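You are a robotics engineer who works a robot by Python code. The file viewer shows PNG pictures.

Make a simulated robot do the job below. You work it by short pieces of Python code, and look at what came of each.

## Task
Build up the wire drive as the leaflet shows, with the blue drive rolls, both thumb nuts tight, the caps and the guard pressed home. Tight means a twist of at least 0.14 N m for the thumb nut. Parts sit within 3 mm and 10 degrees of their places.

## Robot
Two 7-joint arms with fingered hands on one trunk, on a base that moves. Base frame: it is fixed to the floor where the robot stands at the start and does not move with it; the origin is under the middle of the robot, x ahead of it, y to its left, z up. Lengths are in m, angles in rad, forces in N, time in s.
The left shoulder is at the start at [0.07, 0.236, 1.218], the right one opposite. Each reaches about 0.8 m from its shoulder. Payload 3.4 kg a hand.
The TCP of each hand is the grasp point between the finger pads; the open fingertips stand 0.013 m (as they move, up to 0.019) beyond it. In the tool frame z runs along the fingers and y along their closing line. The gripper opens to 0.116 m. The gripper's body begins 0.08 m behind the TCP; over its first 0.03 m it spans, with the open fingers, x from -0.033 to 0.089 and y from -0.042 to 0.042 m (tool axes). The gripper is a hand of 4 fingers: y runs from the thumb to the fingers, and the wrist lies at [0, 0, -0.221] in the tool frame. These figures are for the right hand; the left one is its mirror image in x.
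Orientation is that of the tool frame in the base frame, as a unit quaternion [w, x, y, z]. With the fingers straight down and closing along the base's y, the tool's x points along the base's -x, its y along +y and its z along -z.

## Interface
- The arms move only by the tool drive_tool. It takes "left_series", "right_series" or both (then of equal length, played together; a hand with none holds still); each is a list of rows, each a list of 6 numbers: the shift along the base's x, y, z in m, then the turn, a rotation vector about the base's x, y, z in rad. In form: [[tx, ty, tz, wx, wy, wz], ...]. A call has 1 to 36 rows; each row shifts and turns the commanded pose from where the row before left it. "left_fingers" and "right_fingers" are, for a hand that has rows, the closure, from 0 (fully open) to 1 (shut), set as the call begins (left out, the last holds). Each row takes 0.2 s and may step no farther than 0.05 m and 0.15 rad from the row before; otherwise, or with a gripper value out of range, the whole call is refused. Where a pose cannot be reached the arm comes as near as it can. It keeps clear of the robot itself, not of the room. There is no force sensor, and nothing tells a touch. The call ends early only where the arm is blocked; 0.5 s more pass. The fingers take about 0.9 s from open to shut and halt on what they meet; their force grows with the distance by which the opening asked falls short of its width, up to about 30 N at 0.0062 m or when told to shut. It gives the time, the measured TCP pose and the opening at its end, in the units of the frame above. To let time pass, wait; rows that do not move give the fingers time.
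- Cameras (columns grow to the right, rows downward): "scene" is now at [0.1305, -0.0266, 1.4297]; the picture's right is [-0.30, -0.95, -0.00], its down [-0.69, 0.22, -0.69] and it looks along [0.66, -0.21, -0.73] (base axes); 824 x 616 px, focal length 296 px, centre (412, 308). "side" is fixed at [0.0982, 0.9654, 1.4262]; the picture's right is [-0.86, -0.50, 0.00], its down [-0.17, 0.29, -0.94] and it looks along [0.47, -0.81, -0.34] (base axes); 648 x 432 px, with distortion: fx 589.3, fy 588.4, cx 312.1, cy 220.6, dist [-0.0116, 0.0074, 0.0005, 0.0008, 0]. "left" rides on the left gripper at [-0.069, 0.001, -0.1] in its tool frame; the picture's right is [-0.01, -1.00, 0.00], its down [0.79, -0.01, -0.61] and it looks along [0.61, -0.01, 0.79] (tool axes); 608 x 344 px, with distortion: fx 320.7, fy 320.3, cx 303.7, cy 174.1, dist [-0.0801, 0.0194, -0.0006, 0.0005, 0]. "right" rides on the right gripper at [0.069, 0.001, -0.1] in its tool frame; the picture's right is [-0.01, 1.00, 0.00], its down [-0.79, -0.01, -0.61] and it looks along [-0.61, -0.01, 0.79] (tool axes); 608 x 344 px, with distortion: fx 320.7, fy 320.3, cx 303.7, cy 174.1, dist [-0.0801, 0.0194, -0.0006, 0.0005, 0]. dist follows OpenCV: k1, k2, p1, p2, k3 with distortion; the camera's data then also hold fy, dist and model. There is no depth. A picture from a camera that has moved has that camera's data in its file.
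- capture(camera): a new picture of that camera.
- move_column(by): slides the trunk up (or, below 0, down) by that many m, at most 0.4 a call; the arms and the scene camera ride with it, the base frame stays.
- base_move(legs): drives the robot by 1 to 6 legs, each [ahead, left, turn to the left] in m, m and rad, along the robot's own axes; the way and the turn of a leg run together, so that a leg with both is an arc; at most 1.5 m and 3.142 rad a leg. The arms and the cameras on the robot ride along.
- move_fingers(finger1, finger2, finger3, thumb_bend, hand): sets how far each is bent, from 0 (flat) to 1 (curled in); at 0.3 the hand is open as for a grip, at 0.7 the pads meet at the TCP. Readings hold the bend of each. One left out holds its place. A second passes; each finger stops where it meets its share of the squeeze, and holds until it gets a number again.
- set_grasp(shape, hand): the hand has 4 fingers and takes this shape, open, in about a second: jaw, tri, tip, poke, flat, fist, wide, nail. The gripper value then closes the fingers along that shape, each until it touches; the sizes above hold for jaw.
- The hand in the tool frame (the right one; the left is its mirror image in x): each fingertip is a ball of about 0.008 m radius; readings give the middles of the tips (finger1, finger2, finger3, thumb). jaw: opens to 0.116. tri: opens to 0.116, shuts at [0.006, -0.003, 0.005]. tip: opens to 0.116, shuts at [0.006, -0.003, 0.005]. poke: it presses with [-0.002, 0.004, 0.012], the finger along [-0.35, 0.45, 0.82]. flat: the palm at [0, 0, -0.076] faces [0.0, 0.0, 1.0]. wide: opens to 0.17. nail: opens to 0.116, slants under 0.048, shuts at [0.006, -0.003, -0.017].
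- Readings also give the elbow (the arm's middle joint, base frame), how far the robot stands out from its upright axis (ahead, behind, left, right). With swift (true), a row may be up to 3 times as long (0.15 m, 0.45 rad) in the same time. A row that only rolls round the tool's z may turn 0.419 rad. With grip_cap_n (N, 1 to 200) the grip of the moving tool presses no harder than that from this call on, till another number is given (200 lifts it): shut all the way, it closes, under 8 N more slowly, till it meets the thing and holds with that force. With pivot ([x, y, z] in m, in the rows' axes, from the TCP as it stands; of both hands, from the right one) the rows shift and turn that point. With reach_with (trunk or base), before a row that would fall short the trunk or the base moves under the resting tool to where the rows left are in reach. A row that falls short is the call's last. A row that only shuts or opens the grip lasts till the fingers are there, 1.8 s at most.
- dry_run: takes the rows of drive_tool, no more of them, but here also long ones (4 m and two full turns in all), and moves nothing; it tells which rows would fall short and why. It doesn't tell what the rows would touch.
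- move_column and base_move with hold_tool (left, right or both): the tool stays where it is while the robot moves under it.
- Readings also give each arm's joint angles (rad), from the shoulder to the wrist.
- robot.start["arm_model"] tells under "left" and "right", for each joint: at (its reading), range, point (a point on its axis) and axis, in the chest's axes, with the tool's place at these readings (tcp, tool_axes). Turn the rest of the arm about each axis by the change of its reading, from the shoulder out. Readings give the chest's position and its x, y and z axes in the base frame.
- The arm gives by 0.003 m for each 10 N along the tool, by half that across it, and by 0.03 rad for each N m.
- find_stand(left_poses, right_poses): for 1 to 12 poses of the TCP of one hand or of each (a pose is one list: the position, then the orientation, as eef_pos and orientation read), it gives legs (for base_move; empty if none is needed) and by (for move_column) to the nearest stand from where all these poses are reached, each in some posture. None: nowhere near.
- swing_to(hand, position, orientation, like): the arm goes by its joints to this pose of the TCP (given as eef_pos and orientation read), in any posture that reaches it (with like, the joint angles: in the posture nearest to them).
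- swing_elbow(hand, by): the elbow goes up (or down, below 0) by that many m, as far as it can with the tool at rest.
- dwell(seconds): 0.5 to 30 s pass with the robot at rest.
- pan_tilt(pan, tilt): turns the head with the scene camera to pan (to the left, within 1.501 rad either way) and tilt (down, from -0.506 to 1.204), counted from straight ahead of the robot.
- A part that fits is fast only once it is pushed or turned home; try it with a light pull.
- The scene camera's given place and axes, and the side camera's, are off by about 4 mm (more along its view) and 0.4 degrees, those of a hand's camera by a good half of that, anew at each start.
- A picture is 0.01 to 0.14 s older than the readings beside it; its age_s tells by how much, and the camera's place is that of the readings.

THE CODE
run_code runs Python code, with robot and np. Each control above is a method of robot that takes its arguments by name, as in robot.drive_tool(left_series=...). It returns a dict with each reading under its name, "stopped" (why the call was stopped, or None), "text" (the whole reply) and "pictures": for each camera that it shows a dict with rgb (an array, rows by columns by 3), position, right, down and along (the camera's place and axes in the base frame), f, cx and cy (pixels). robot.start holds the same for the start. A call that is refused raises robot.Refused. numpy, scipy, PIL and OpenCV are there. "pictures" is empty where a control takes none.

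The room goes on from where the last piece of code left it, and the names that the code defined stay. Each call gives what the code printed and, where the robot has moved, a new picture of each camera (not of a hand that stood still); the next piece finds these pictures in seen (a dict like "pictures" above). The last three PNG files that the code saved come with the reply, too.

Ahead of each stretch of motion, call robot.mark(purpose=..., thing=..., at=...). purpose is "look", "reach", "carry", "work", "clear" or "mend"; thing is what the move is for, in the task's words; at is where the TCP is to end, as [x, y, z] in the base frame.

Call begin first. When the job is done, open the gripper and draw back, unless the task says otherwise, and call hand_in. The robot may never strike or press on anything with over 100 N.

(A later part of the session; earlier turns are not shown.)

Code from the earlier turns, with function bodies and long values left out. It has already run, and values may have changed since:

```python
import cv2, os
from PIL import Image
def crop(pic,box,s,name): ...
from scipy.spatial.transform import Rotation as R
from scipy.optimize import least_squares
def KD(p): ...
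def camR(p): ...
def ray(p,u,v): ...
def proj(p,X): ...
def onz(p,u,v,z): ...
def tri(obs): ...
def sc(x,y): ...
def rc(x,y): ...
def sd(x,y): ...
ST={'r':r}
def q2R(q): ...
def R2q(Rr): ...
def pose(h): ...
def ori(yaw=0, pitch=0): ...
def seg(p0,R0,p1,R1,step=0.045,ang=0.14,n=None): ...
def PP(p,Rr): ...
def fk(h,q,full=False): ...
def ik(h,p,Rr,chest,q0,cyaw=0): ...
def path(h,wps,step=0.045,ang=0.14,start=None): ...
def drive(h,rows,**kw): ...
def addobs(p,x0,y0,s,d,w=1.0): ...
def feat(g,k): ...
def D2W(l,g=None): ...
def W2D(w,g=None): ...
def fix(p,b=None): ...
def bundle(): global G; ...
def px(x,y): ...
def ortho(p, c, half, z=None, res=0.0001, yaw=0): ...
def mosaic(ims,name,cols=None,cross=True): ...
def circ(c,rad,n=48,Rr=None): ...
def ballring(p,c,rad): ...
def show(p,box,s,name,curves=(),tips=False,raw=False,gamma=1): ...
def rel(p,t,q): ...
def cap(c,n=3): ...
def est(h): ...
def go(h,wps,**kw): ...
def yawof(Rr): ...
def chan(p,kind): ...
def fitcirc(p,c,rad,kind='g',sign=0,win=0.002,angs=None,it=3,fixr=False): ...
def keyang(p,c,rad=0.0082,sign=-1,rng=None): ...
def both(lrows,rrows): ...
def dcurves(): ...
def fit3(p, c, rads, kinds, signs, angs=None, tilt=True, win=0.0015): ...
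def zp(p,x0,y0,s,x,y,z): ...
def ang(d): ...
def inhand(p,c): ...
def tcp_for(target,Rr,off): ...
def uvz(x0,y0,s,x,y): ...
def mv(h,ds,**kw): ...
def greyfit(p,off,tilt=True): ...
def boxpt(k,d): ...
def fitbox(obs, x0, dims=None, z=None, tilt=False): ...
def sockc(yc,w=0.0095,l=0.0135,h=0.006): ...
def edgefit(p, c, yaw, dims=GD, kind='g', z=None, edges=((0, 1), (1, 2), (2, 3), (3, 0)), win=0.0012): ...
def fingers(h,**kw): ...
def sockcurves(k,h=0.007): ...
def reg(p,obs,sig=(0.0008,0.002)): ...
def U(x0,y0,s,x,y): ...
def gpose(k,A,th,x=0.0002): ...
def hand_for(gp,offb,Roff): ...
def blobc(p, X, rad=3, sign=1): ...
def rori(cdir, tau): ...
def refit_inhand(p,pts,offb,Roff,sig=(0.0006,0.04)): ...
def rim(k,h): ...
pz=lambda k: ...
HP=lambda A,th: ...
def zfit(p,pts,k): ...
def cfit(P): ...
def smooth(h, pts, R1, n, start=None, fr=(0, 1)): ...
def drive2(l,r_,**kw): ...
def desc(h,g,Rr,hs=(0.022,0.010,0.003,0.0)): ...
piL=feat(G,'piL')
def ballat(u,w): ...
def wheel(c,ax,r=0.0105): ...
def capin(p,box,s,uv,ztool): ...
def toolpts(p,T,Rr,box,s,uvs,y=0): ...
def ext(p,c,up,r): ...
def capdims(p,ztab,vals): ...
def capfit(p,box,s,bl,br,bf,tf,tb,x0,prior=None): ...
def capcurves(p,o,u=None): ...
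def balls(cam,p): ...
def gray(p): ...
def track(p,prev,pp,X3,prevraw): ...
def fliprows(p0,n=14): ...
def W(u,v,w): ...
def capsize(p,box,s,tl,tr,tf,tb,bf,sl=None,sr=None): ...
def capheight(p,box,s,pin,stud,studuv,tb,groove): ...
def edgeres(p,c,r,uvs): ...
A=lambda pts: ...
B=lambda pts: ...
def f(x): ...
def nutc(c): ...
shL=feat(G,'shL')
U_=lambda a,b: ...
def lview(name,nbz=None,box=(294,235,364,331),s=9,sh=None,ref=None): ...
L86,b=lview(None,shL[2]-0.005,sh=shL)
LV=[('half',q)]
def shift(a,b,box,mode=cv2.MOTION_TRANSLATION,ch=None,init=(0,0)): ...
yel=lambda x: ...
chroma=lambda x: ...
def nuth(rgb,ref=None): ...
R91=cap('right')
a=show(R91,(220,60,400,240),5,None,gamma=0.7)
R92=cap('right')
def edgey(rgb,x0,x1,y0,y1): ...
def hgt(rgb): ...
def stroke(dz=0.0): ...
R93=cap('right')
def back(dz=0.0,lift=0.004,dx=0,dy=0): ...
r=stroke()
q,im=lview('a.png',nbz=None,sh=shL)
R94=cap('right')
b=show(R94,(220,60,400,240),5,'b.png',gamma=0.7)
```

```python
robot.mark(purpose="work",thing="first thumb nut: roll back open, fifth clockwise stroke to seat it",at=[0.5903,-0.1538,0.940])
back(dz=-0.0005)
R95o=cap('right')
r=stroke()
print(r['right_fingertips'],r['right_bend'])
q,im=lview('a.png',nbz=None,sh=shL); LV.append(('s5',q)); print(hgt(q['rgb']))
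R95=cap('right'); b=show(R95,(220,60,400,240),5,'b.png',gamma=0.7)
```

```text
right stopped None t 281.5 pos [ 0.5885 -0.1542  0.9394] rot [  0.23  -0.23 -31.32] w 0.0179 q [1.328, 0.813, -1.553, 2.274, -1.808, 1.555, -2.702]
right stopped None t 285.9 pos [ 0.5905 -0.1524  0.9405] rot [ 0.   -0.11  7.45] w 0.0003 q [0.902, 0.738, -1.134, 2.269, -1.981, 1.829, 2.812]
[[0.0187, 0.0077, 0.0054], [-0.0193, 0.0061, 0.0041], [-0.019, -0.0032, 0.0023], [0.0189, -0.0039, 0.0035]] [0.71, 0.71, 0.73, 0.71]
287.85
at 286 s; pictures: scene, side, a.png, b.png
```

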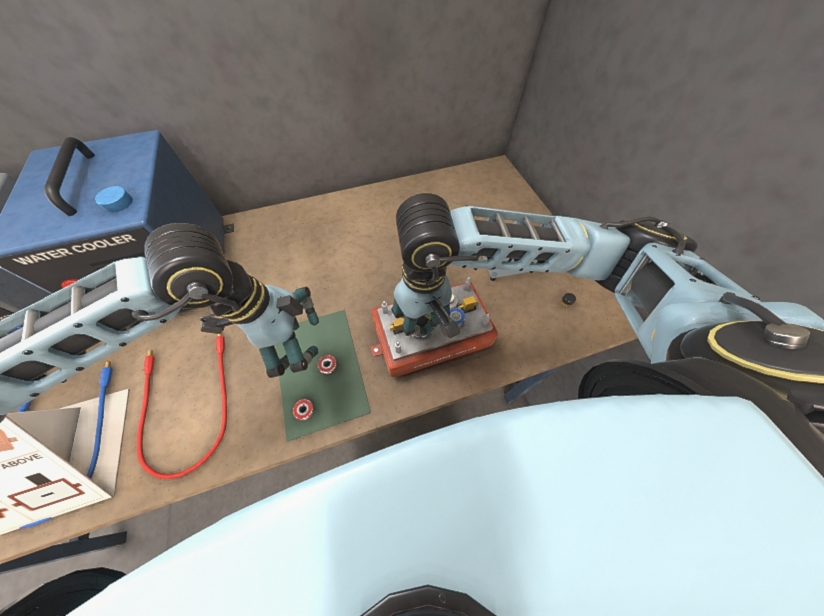

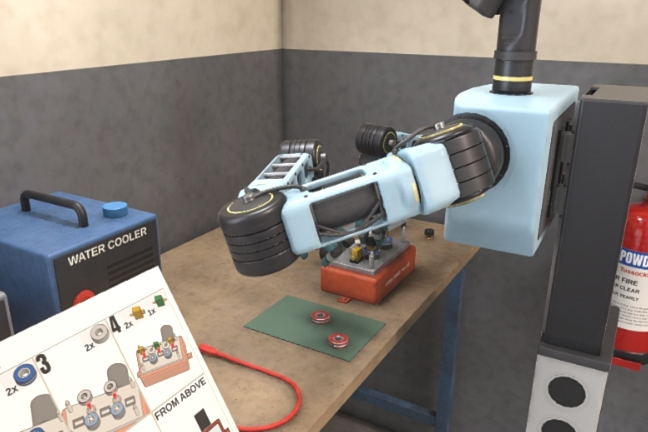

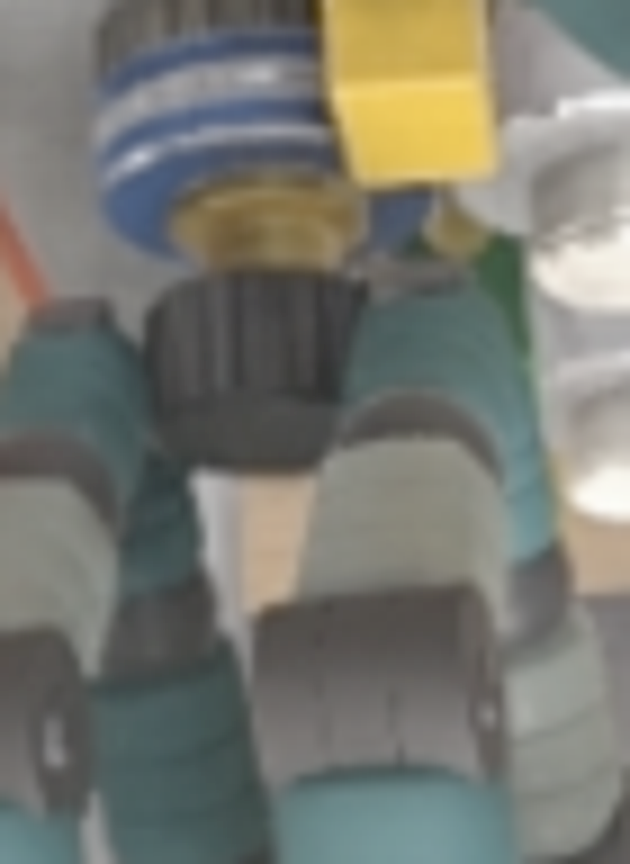

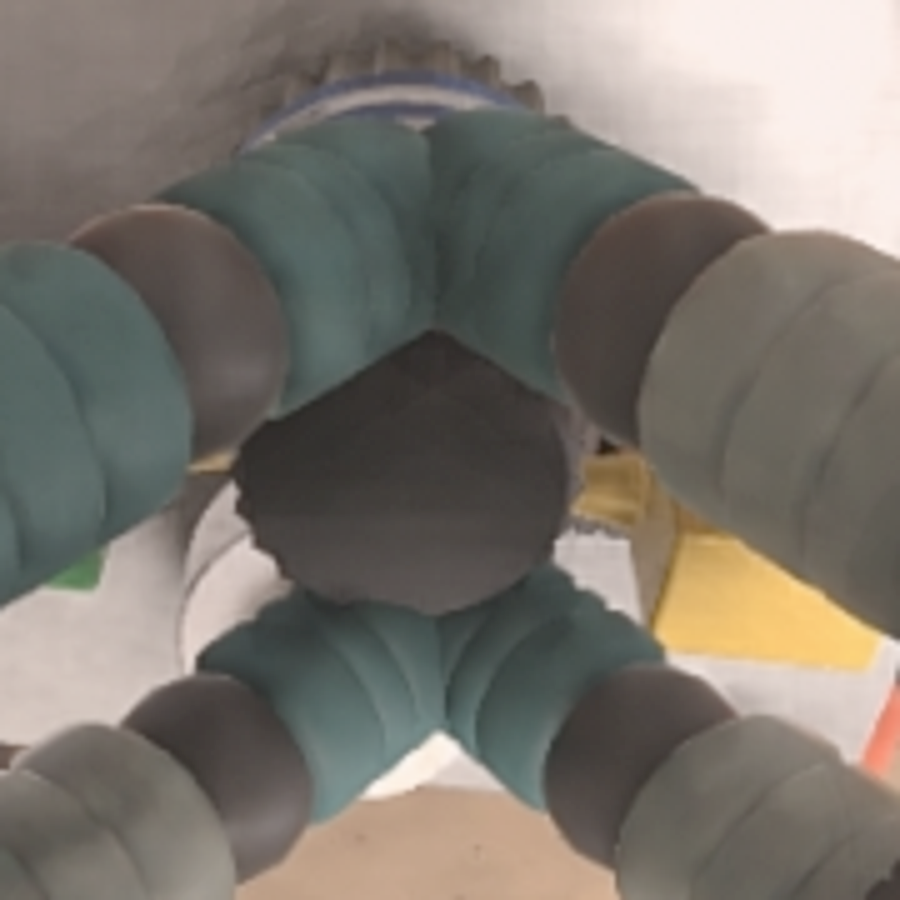

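```python
robot.mark(purpose="work",thing="first thumb nut: twist tight",at=[0.5903,-0.1538,0.940])
r=mv('right',[[0,0,0,0,0,-0.065]]*2)
print(r['right_fingertips'],r['right_bend'])
q,im=lview(None,nbz=None,sh=shL); LV.append(('s5b',q)); print(hgt(q['rgb']))
R96=cap('right')
ims=[show(q_,(304,255,344,292),16,None,gamma=0.55) for q_ in [LV[-2][1],LV[-1][1]]]
Image.fromarray(np.vstack(ims)).save('a.png')
Image.fromarray(np.hstack([show(p_,(250,110,350,200),9,None,gamma=0.6) for p_ in (R95,R96)])).save('b.png')
for q_ in (LV[-2][1],LV[-1][1]): print(np.round(q_['rgb'][268:277,311:333].astype(float).mean((0,2))))
```

```text
right stopped None t 286.8 pos [ 0.5903 -0.1526  0.9407] rot [ 0.11 -0.11  0.11] w 0.0003 q [0.909, 0.742, -1.14, 2.271, -1.974, 1.826, 2.944]
[[0.0187, 0.0077, 0.0054], [-0.0193, 0.0061, 0.0041], [-0.019, -0.0032, 0.0023], [0.0189, -0.0039, 0.0035]] [0.71, 0.71, 0.73, 0.71]
287.92
[38. 44. 48. 51. 51. 43. 47. 56. 45. 35. 44. 45. 42. 42. 38. 37. 43. 42. 30. 32. 37. 39.]
[35. 36. 41. 45. 47. 45. 46. 55. 48. 38. 43. 45. 44. 45. 41. 37. 44. 46. 37. 36. 42. 38.]
at 287 s; pictures: scene, right, side, a.png, b.png
```

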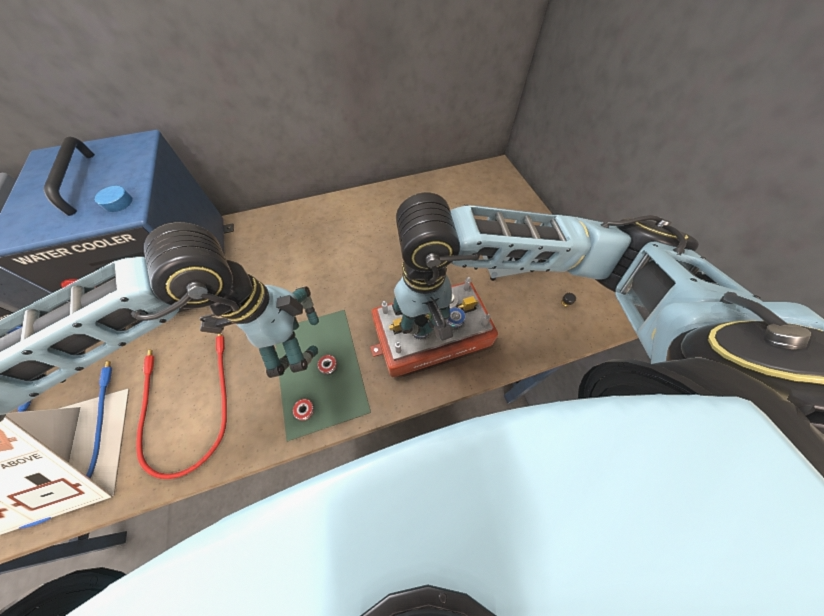

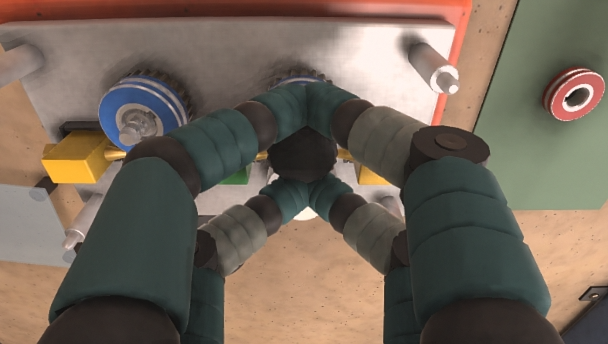

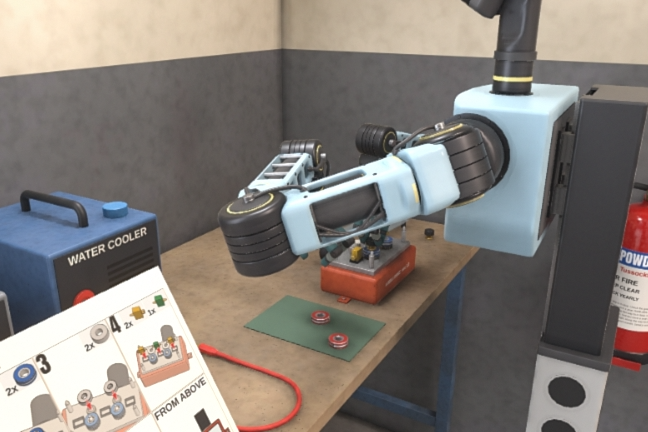

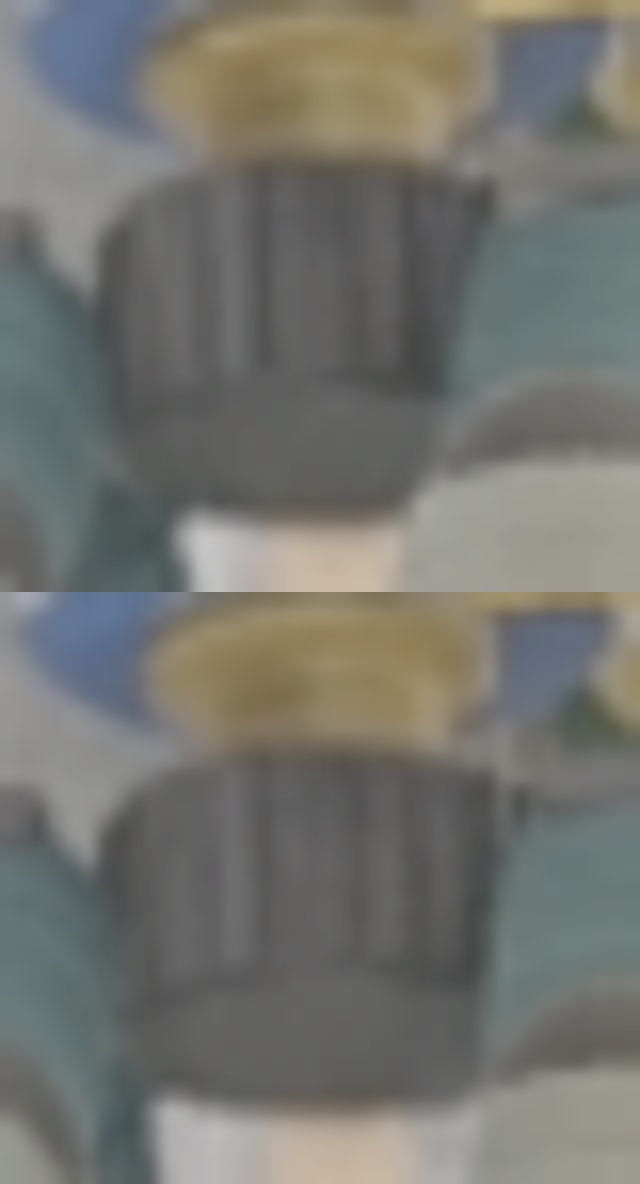

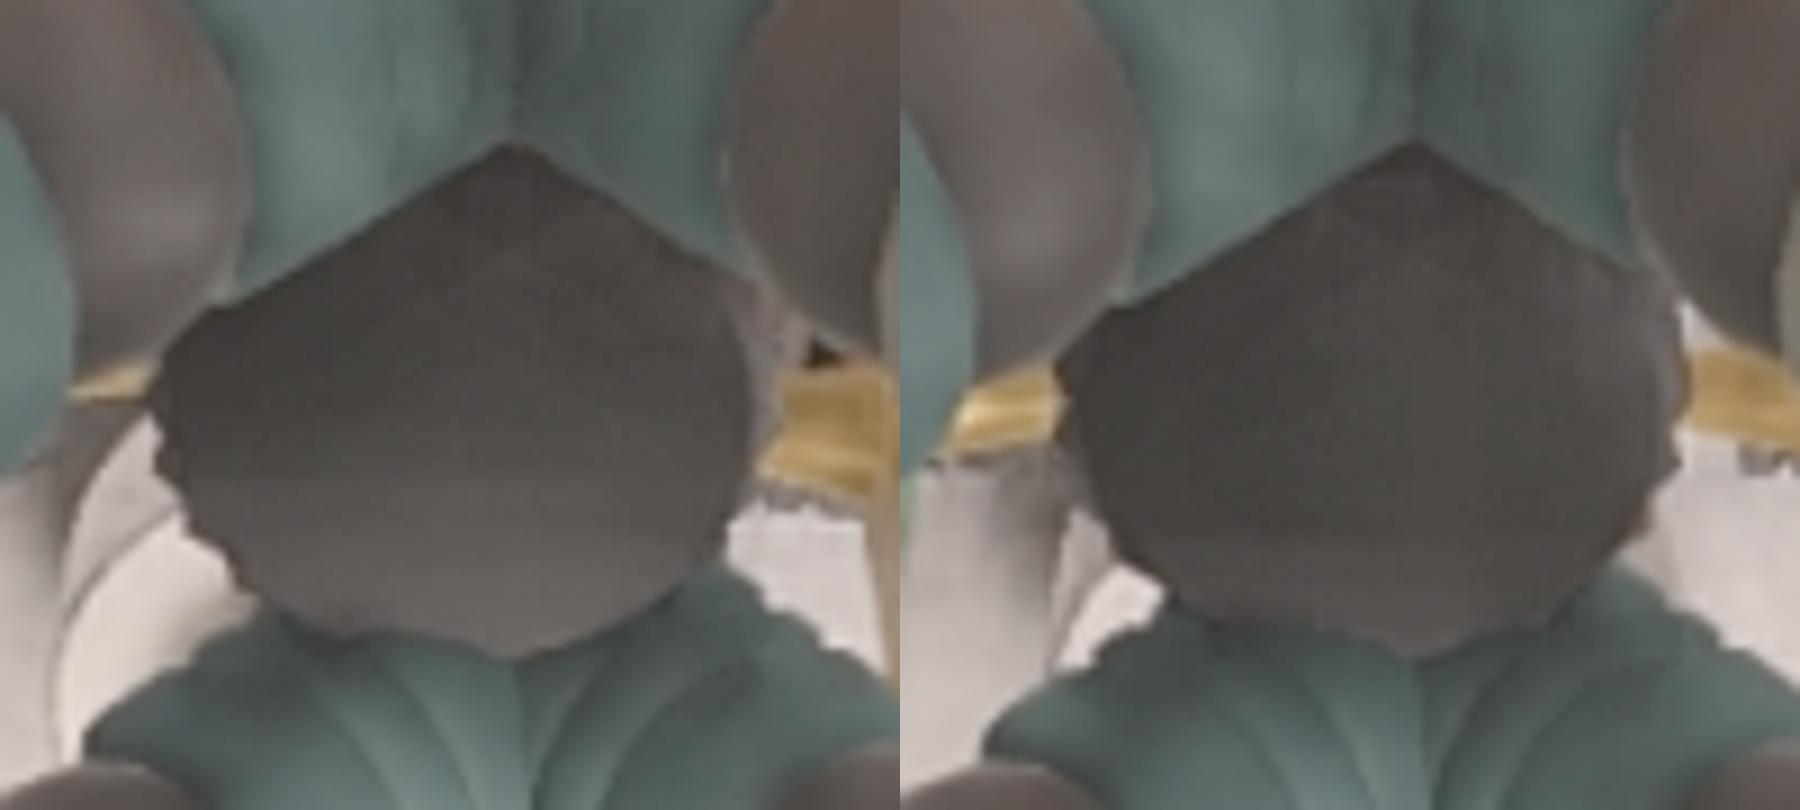

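```python
R96b=cap('right',6); q96=ST['r']['right_joint angles']
robot.mark(purpose="work",thing="first thumb nut: let go for a firmer last grip",at=[0.5903,-0.1538,0.940])
r=mv('right',[[0,0,0,0,0,0]],right_fingers=0.80)
R97=cap('right',6)
q,im=lview(None,nbz=None,sh=shL); LV.append(('s5open',q)); print(hgt(q['rgb']))
Image.fromarray(np.vstack([show(p_,(0,0,608,344),2,None,gamma=0.8) for p_ in (R96b,R97)])).save('b.png')
ims=[show(q_,(304,255,344,292),16,None,gamma=0.55) for q_ in [LV[-2][1],LV[-1][1]]]
Image.fromarray(np.vstack(ims)).save('a.png')
```

```text
right stopped None t 287.7 pos [ 0.5897 -0.1554  0.9396] rot [0.11 0.   0.23] w 0.0228 q [0.909, 0.744, -1.14, 2.271, -1.974, 1.826, 2.943]
288.6
at 288 s; pictures: scene, right, side, b.png, a.png
```

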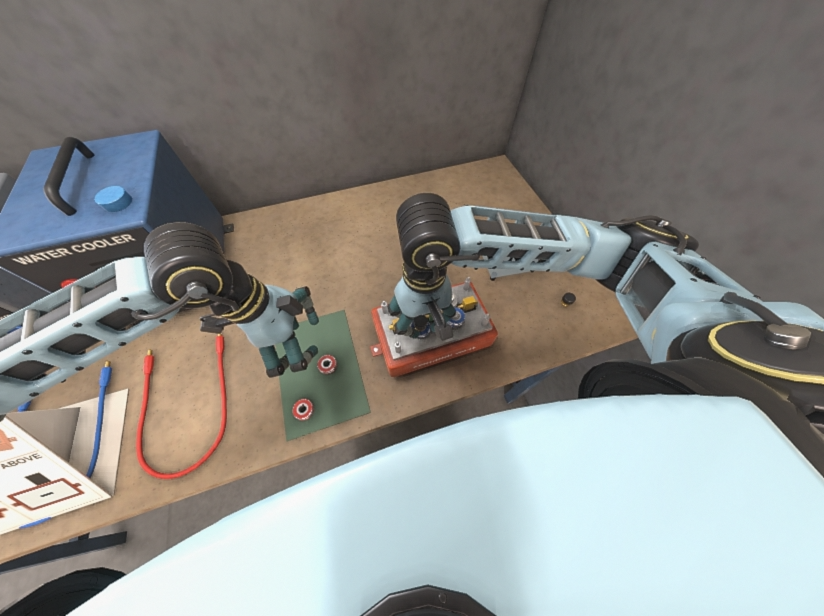

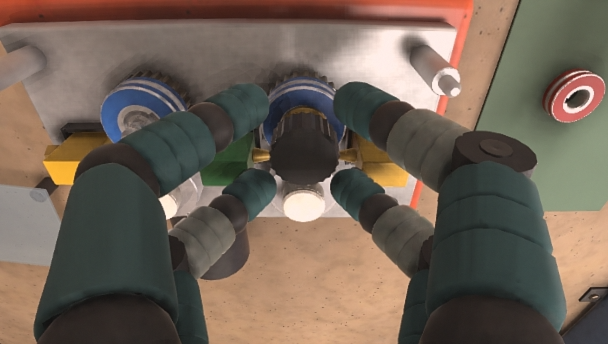

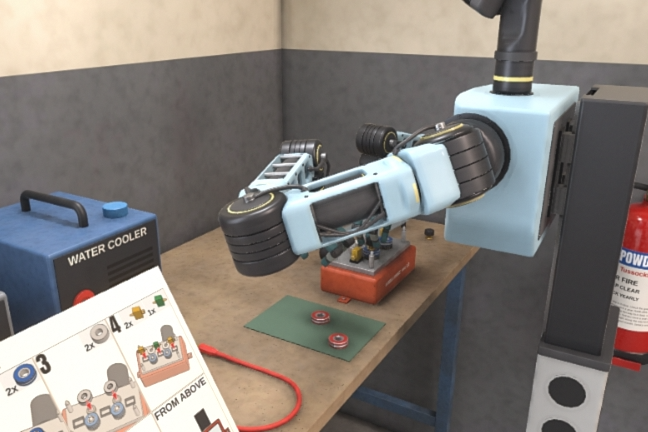

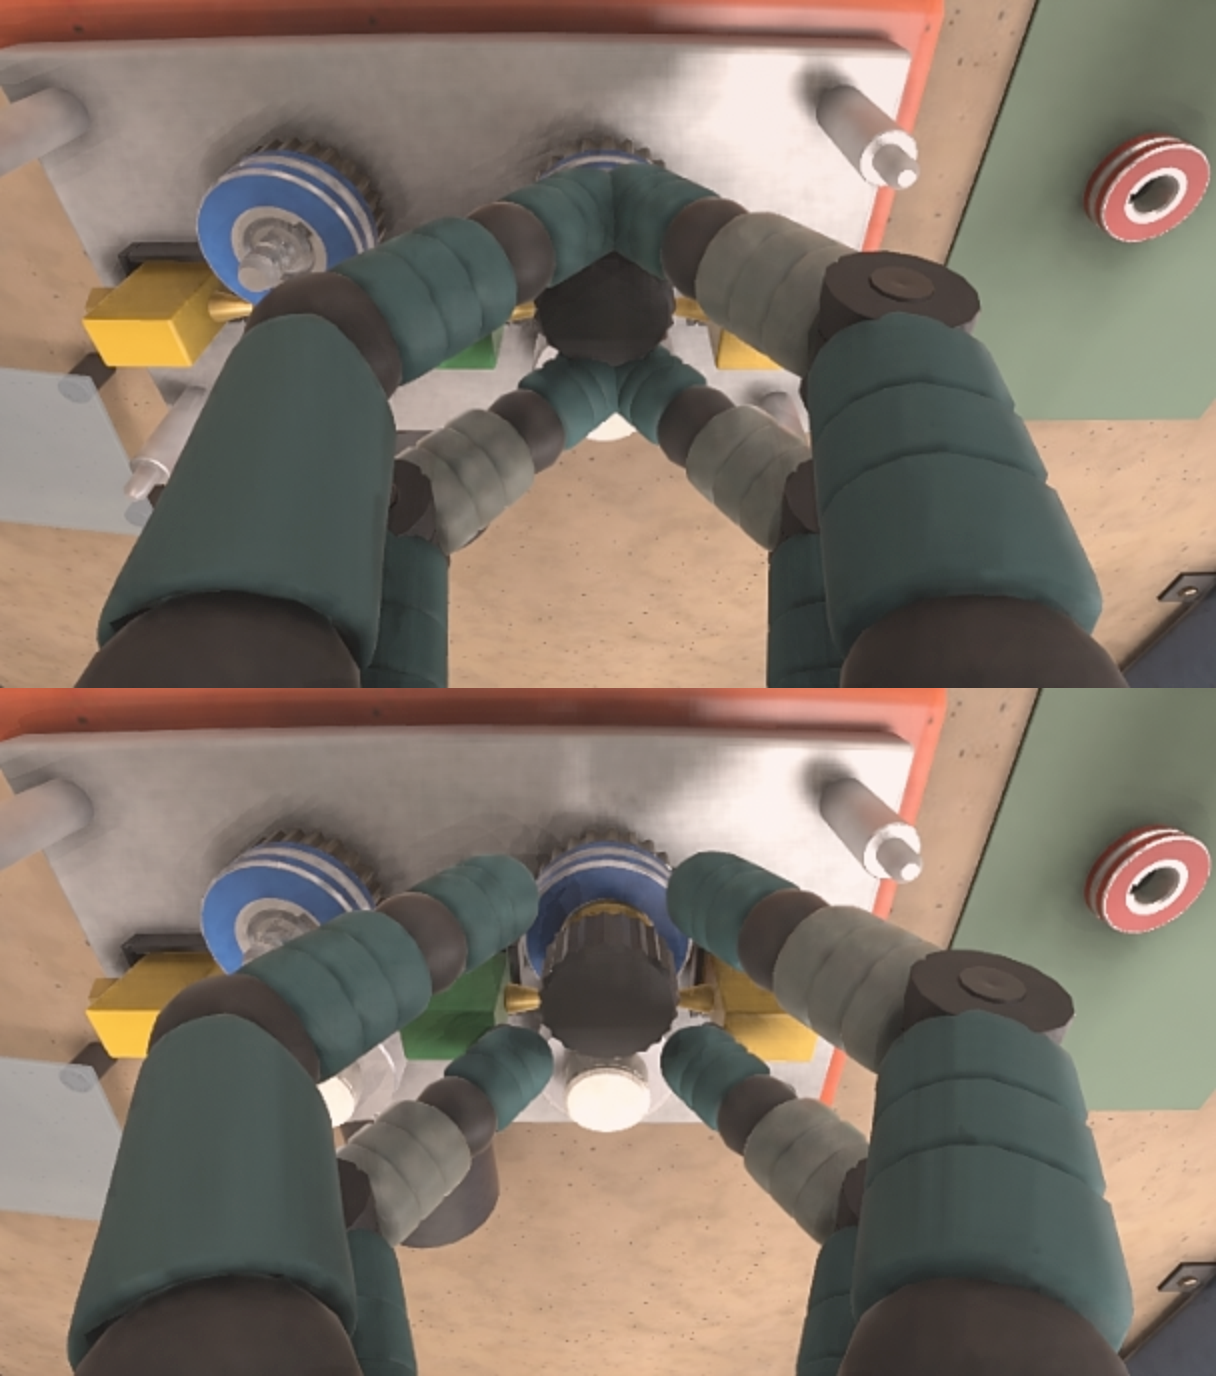

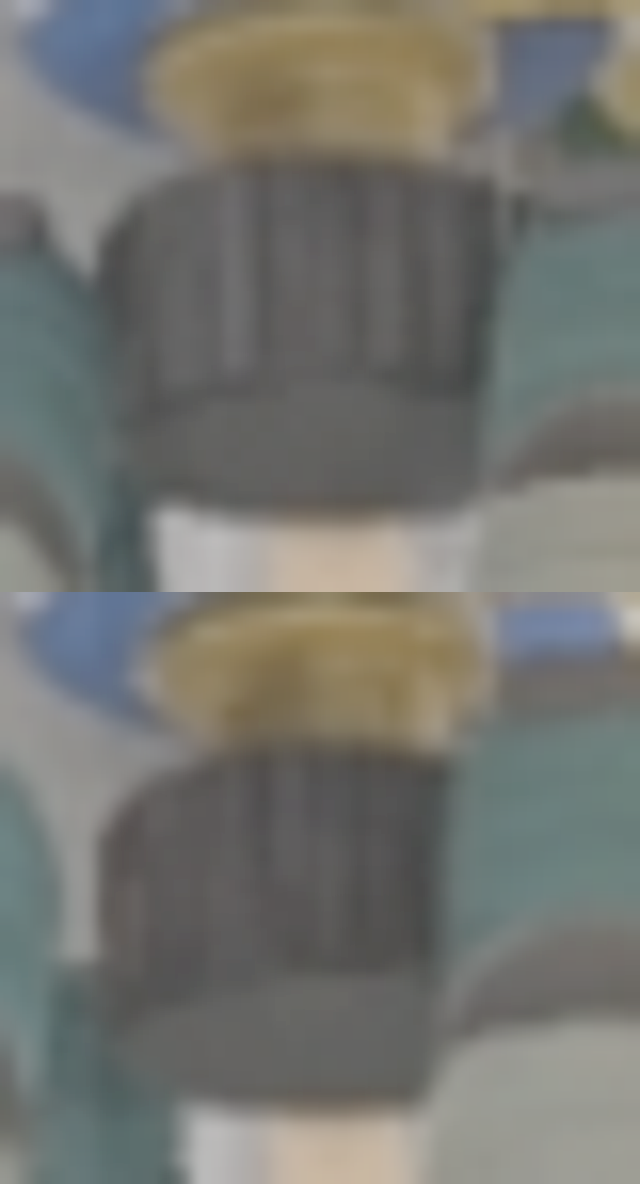

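```python
def relpose(pa,pb,pts):
    fa=fix(pa); X=np.array([onz(fa,u,v,z) for u,v,z in pts])
    pp=np.array([(u,v) for u,v,z in pts],np.float32)
    def hp(p):
        g=p['rgb'].astype(np.float32).mean(2); g=(g-cv2.GaussianBlur(g,(0,0),6))/(cv2.GaussianBlur(g,(0,0),6)+20)
        return np.clip(128+g*250,0,255).astype(np.uint8)
    q,st_,er=cv2.calcOpticalFlowPyrLK(hp(pa),hp(pb),pp,None,winSize=(15,15),maxLevel=2)
    def mk(x):
        p=dict(pa); dR=R.from_rotvec(x[3:]); p['position']=pa['tcp']+x[:3]+dR.apply(pa['position']-pa['tcp']); M=dR.as_matrix()@camR(pa); p['right'],p['down'],p['along']=M.T; return fix(p)
    f=lambda x:(proj(mk(x),X)-q).ravel()
    s_=least_squares(f,np.zeros(6),x_scale=0.001,loss='soft_l1',f_scale=0.15)
    C=np.linalg.inv(s_.jac.T@s_.jac)*0.12**2
    print('shift mm',np.round(s_.x[:3]*1000,2),'rot deg',np.round(np.degrees(s_.x[3:]),3),'+-',np.round(np.degrees(np.sqrt(np.diag(C))[3:]),3)); print(np.round(s_.fun.reshape(-1,2),2).T)
pts=[(451,89,0.9335),(441,80,0.926),(454,25,0.8944),(43,160,0.9245),(49,182,0.9245),(45,146,0.92),(62,125,0.905),(577,96,0.833),(560,118,0.833),(600,209,0.822),(594,295,0.824),(580,298,0.823),(40,192,0.846),(100,108,0.9145),(120,88,0.912),(480,20,0.8215),(490,32,0.8215),(330,290,0.8215),(290,270,0.8215),(310,320,0.8215),(560,250,0.8215),(575,30,0.822)]
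relpose(R96b,R97,pts)
```

```text
shift mm [-0.77 -0.73 -0.25] rot deg [-0.002  0.049  0.086] +- [0.011 0.013 0.008]
[[-0.08 -0.12  0.07 -0.12  0.29  0.01  0.2   0.01  0.06 -0.04  0.   -0.1  -0.08 -0.33  0.08 -0.01  0.04 -0.08 -0.09 -0.06 51.64  0.42]
 [-0.13 -0.08  0.22 -0.    0.32  0.12 -0.12 -0.06  0.03 -0.1  -0.12  0.08 -0.02  0.01 -0.12  0.04 -0.    0.1   0.04  0.   -7.93  2.43]]
at 288 s; pictures: none, as the robot has not moved
```

```python
p=R97; print(p['tcp'])
show(p,(240,80,370,230),6,'a.png',gamma=0.7,curves=[circ(np.r_[shL[:2],0.9395],0.0128),circ(np.r_[shL[:2],0.9145],0.020),circ(np.r_[piL[:2],0.9255],0.008)])
def dirv(c): return np.array([np.cos(np.radians(c)),np.sin(np.radians(c)),0])
print(shL,inhand(p,np.r_[shL[:2],0.9395]))
```

```text
[ 0.5897 -0.1547  0.9396]
[ 0.5905 -0.1534  0.9279] [-0.0008  0.0013  0.0001]
at 288 s; pictures: a.png
```

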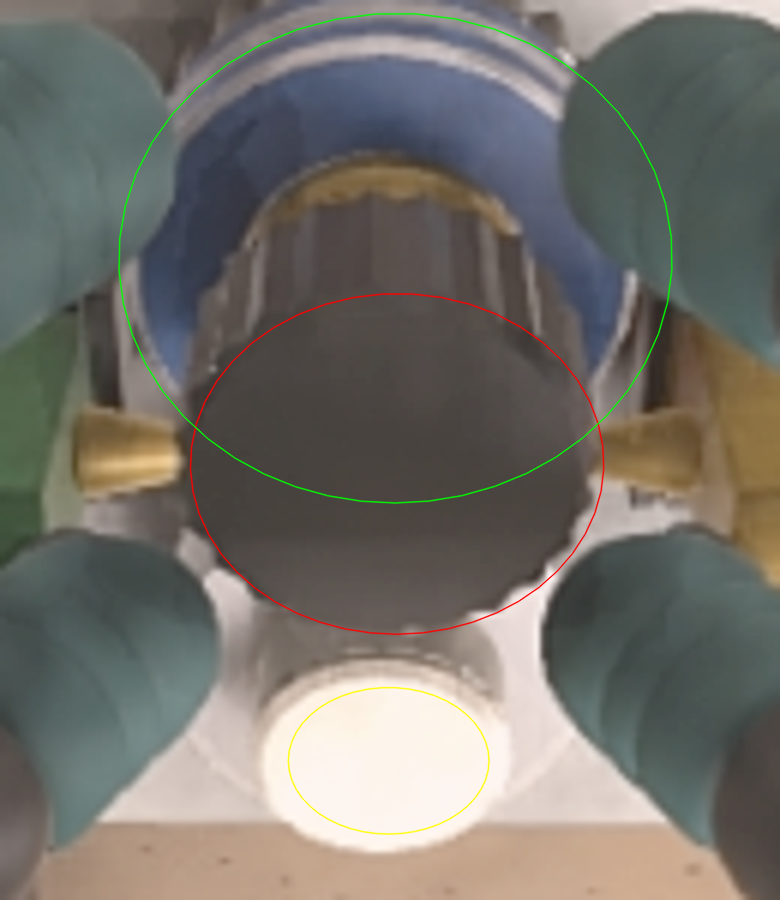

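```python
robot.mark(purpose="work",thing="first thumb nut: two-finger pinch and last twist",at=list(np.r_[shL[:2],0.9402]+0.019*dirv(225)))
d=0.019*dirv(225)+[0.0008,0.0006,0]; n=6
zs=[0.002,0.001,0,0,-0.001,-0.0014]
rows=[[d[0]/n,d[1]/n,zs[i],0,0,np.radians(45)/n] for i in range(n)]
r=mv('right',rows,right_fingers=0.69)
R98=cap('right'); print(R98['tcp'],inhand(R98,np.r_[shL[:2],0.9395]))
show(R98,(200,90,410,260),5,'a.png',gamma=0.7,curves=[circ(np.r_[shL[:2],0.9395],0.0128)],tips=True)
q,im=lview('b.png',nbz=None,sh=shL)
```

```text
right stopped None t 289.4 pos [ 0.577  -0.1662  0.9389] rot [ 0.35  0.12 45.18] w 0.0364 q [0.956, 0.824, -1.199, 2.33, -1.934, 1.768, 2.18]
[ 0.5772 -0.1668  0.9389] [-0.0189 -0.     -0.0006]
at 289 s; pictures: scene, right, side, a.png, b.png
```

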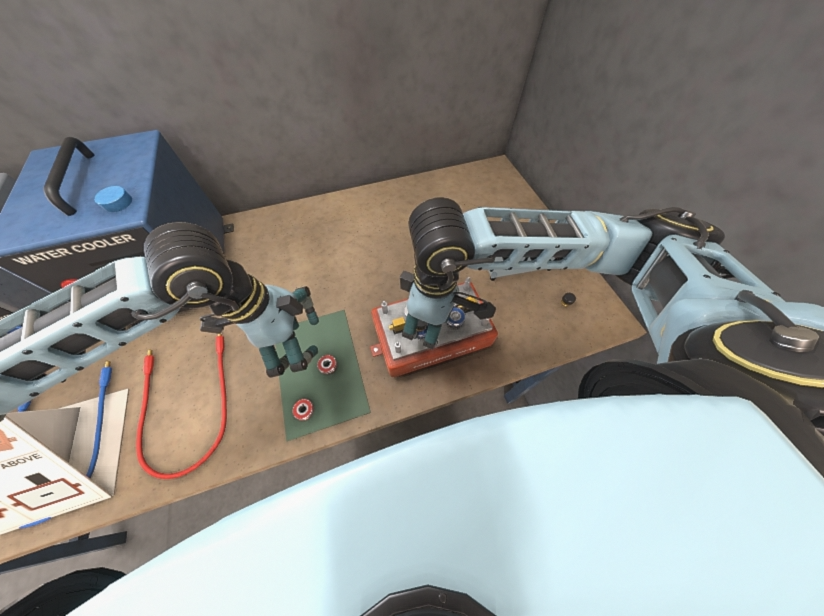

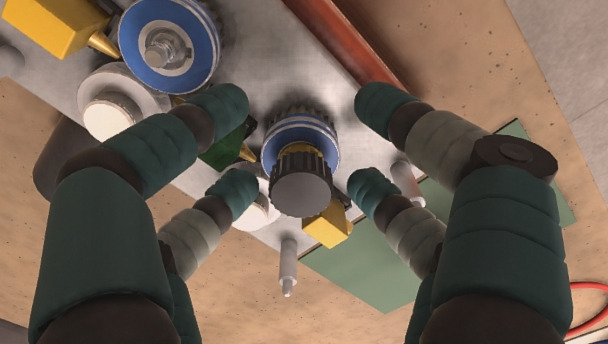

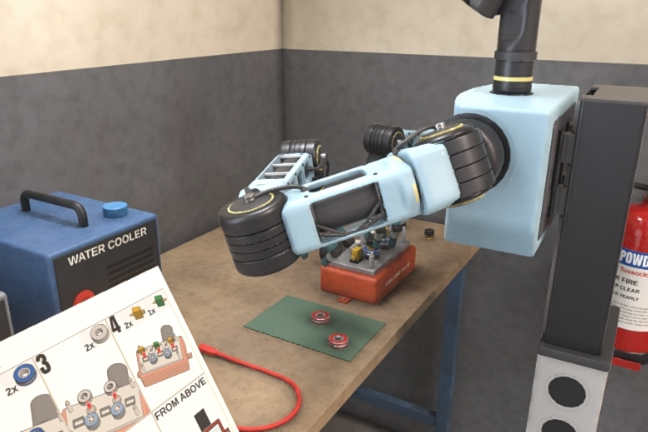

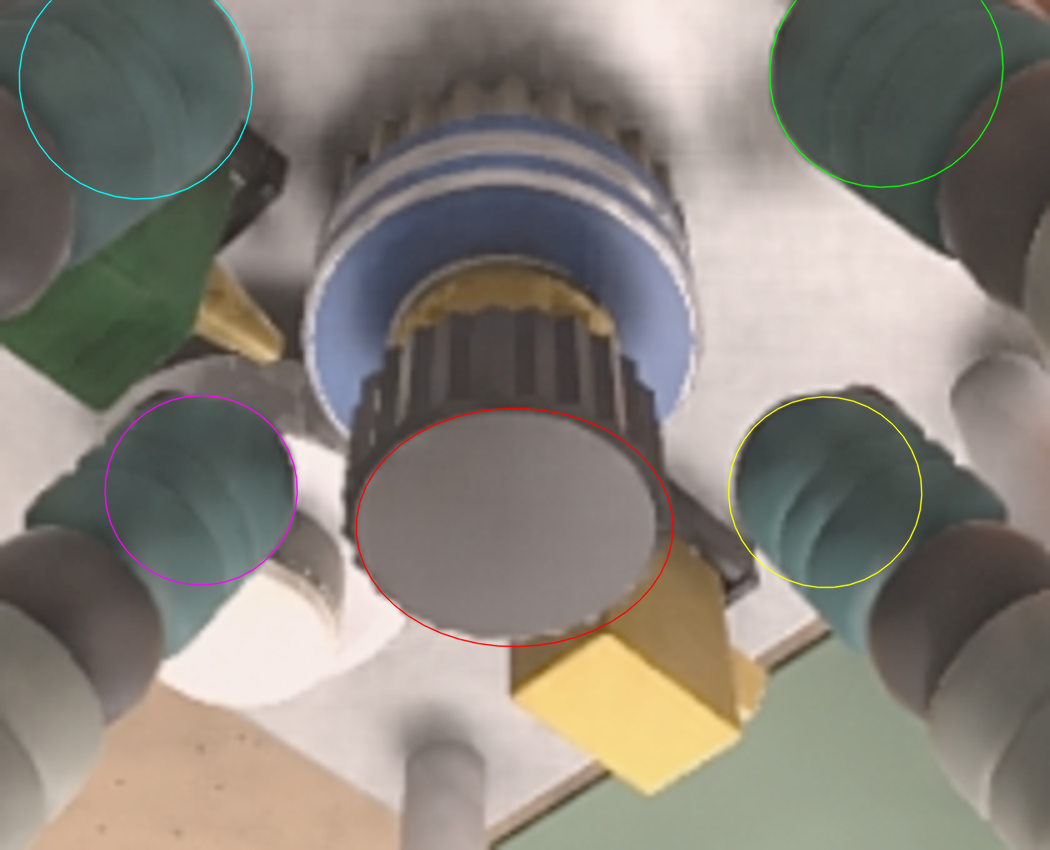

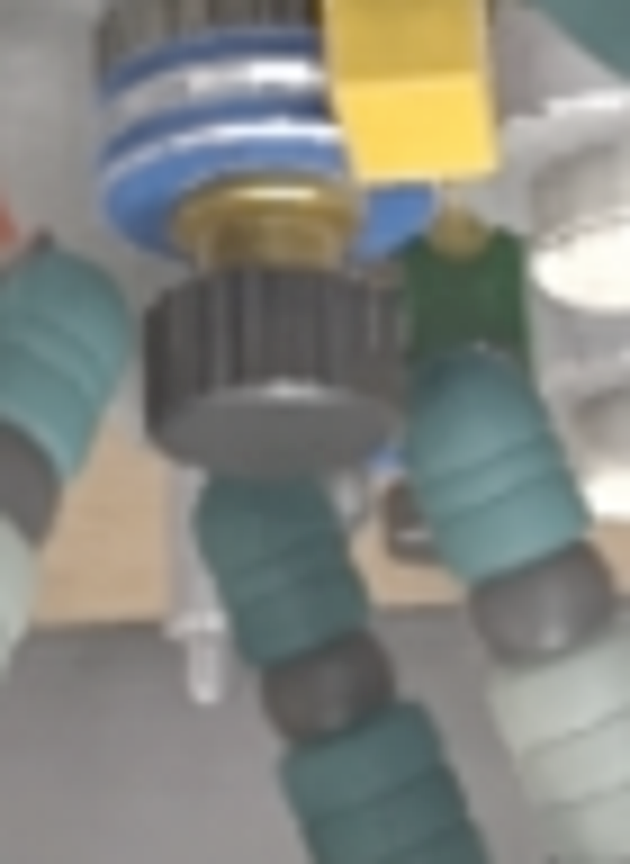

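```python
r=mv('right',[[0,0,0.0006,0,0,0],[0]*6,[0]*6],right_fingers=1.0,grip_cap_n=30)
print(r['right_fingertips'],r['right_bend'])
P=[cap('right')]; Lq=[lview(None)[0]]
c=225.0
def twist(deg,n):
    global c
    pv=-0.019*dirv(c)-0.0005*dirv(c-90)
    r=mv('right',[[0,0,0,0,0,-np.radians(deg)/n]]*n,pivot=list(map(float,pv))); c-=deg
    print(r['right_fingertips']); P.append(cap('right')); Lq.append(lview(None)[0])
twist(8,2)
Image.fromarray(np.hstack([show(p_,(250,130,350,230),9,None,gamma=0.6) for p_ in P])).save('a.png')
Image.fromarray(np.hstack([show(q_,(304,255,344,292),16,None,gamma=0.55) for q_ in Lq])).save('b.png')
```

```text
right stopped None t 295.0 pos [ 0.5769 -0.1657  0.9399] rot [ 0.24  0.24 44.92] w 0.008 q [0.958, 0.826, -1.197, 2.33, -1.932, 1.77, 2.182]
[[0.0193, 0.0055, 0.0028], [-0.0185, 0.0162, 0.0045], [-0.0187, -0.0183, 0.0037], [0.0195, -0.0042, 0.0024]] [0.72, 0.64, 0.63, 0.75]
right stopped None t 298.3 pos [ 0.5746 -0.1642  0.9398] rot [ 0.    0.12 37.3 ] w 0.008 q [0.944, 0.815, -1.189, 2.335, -1.944, 1.784, 2.323]
[[0.0193, 0.0055, 0.0028], [-0.0192, 0.0173, 0.0042], [-0.0187, -0.0183, 0.0037], [0.0195, -0.0042, 0.0024]]
at 301 s; pictures: scene, right, side, a.png, b.png
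```

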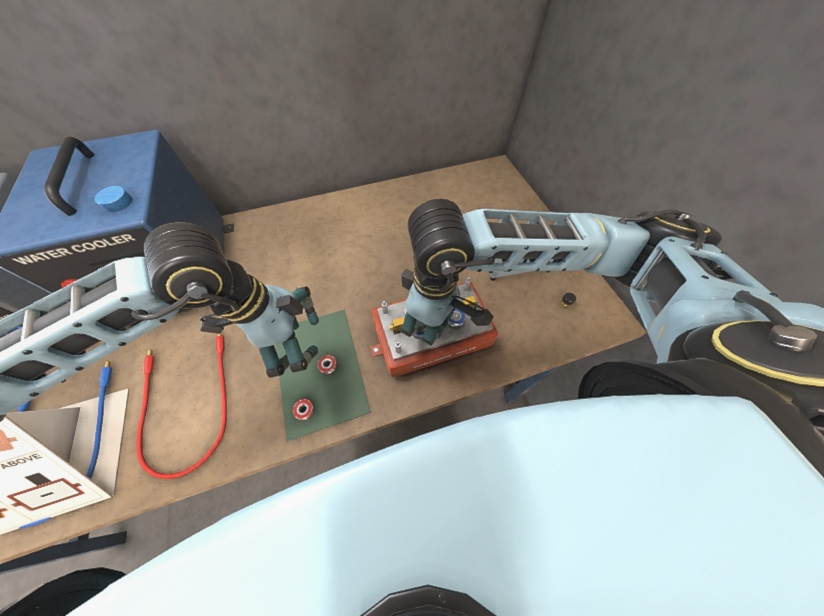

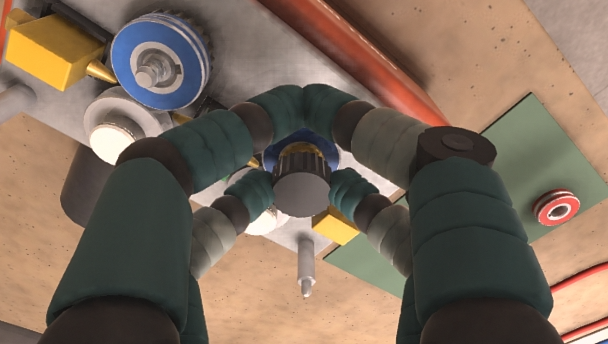

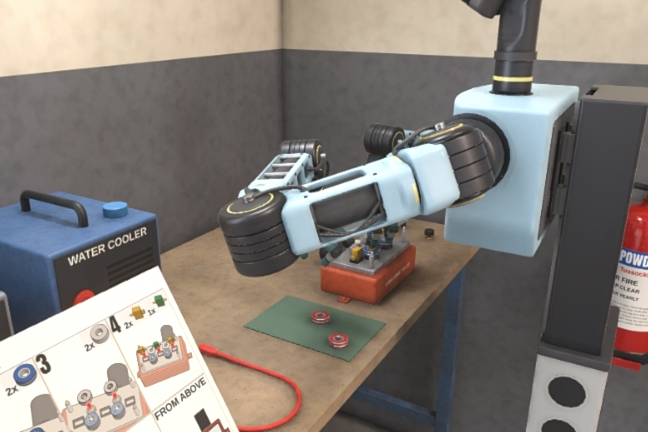

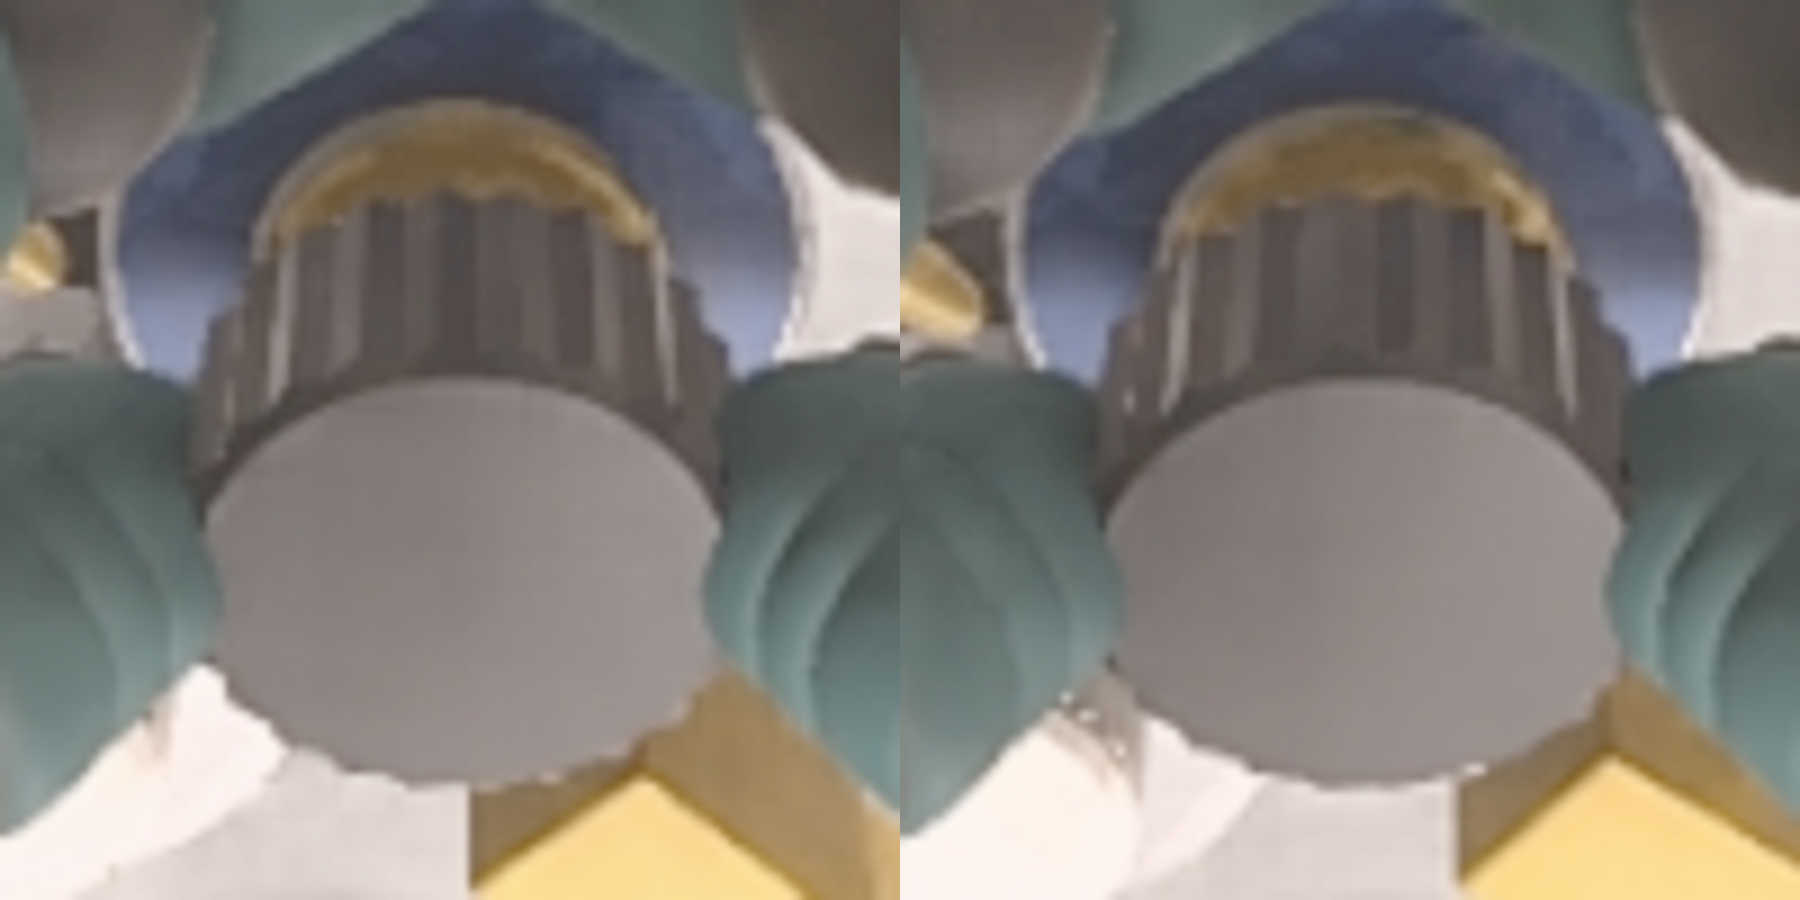

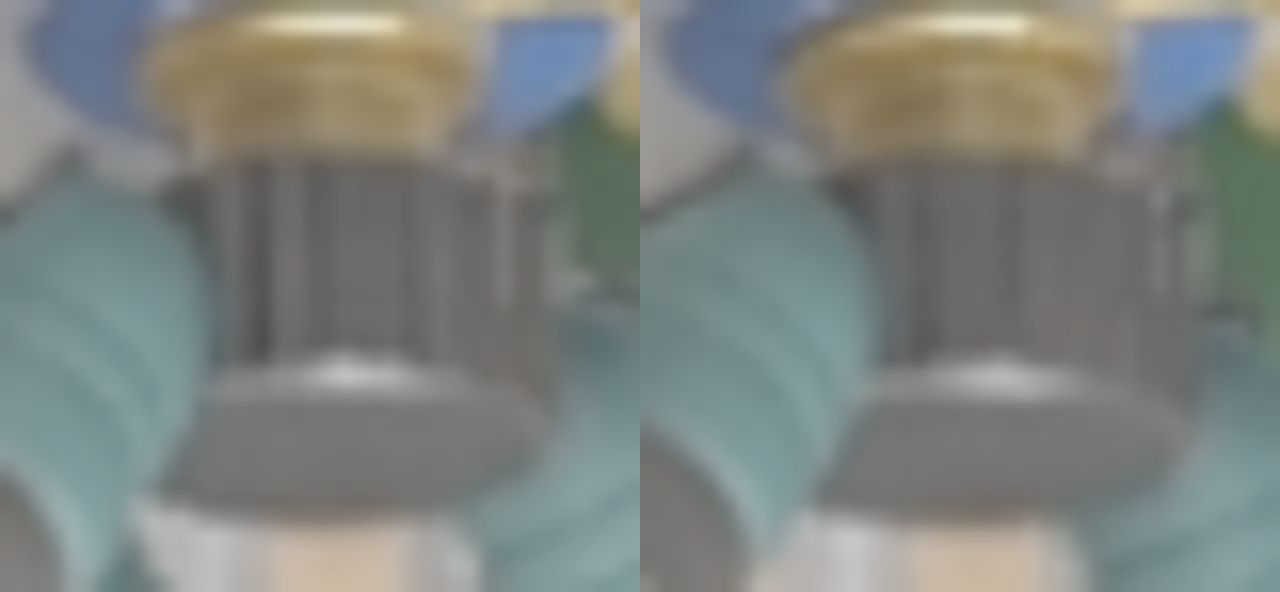

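```python
def unroll(p,name=None):
    # the head's side laid flat, by the angle in the hand's own frame
    f=fix(p); ctr=p['tcp']+p['R'].apply([-0.0186,-0.0007,0]); a=np.radians(np.arange(-70,70.01,0.25)); zs=np.arange(0.002,0.018,0.0001)
    A,Zz=np.meshgrid(a,zs); L=np.stack([0.0127*np.cos(A),0.0127*np.sin(A),Zz],-1).reshape(-1,3)
    uv=proj(f,ctr+p['R'].apply(L)).astype(np.float32).reshape(len(zs),len(a),2)
    im=cv2.remap(p['rgb'],uv[...,0],uv[...,1],cv2.INTER_CUBIC); return (255*(im/255.)**0.55).astype(np.uint8)
twist(12,2); twist(12,2)
Image.fromarray(np.vstack([unroll(p_) for p_ in P])).resize((1122,1280)).save('a.png')
Image.fromarray(np.hstack([show(q_,(304,255,344,292),12,None,gamma=0.55) for q_ in Lq])).save('b.png')
```

```text
right stopped None t 303.4 pos [ 0.572 -0.161  0.94 ] rot [ 0.    0.35 25.43] w 0.008 q [0.922, 0.796, -1.171, 2.337, -1.953, 1.805, 2.538]
[[0.0193, 0.0055, 0.0028], [-0.0192, 0.0173, 0.0042], [-0.0187, -0.0183, 0.0037], [0.0176, -0.0043, 0.0015]]
right stopped None t 306.7 pos [ 0.57   -0.1582  0.9396] rot [ 0.23  0.   13.67] w 0.008 q [0.899, 0.778, -1.154, 2.34, -1.97, 1.819, 2.749]
[[0.0193, 0.0055, 0.0028], [-0.0192, 0.0173, 0.0042], [-0.0187, -0.0183, 0.0037], [0.0176, -0.0043, 0.0015]]
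at 309 s; pictures: scene, right, side, a.png, b.png
```

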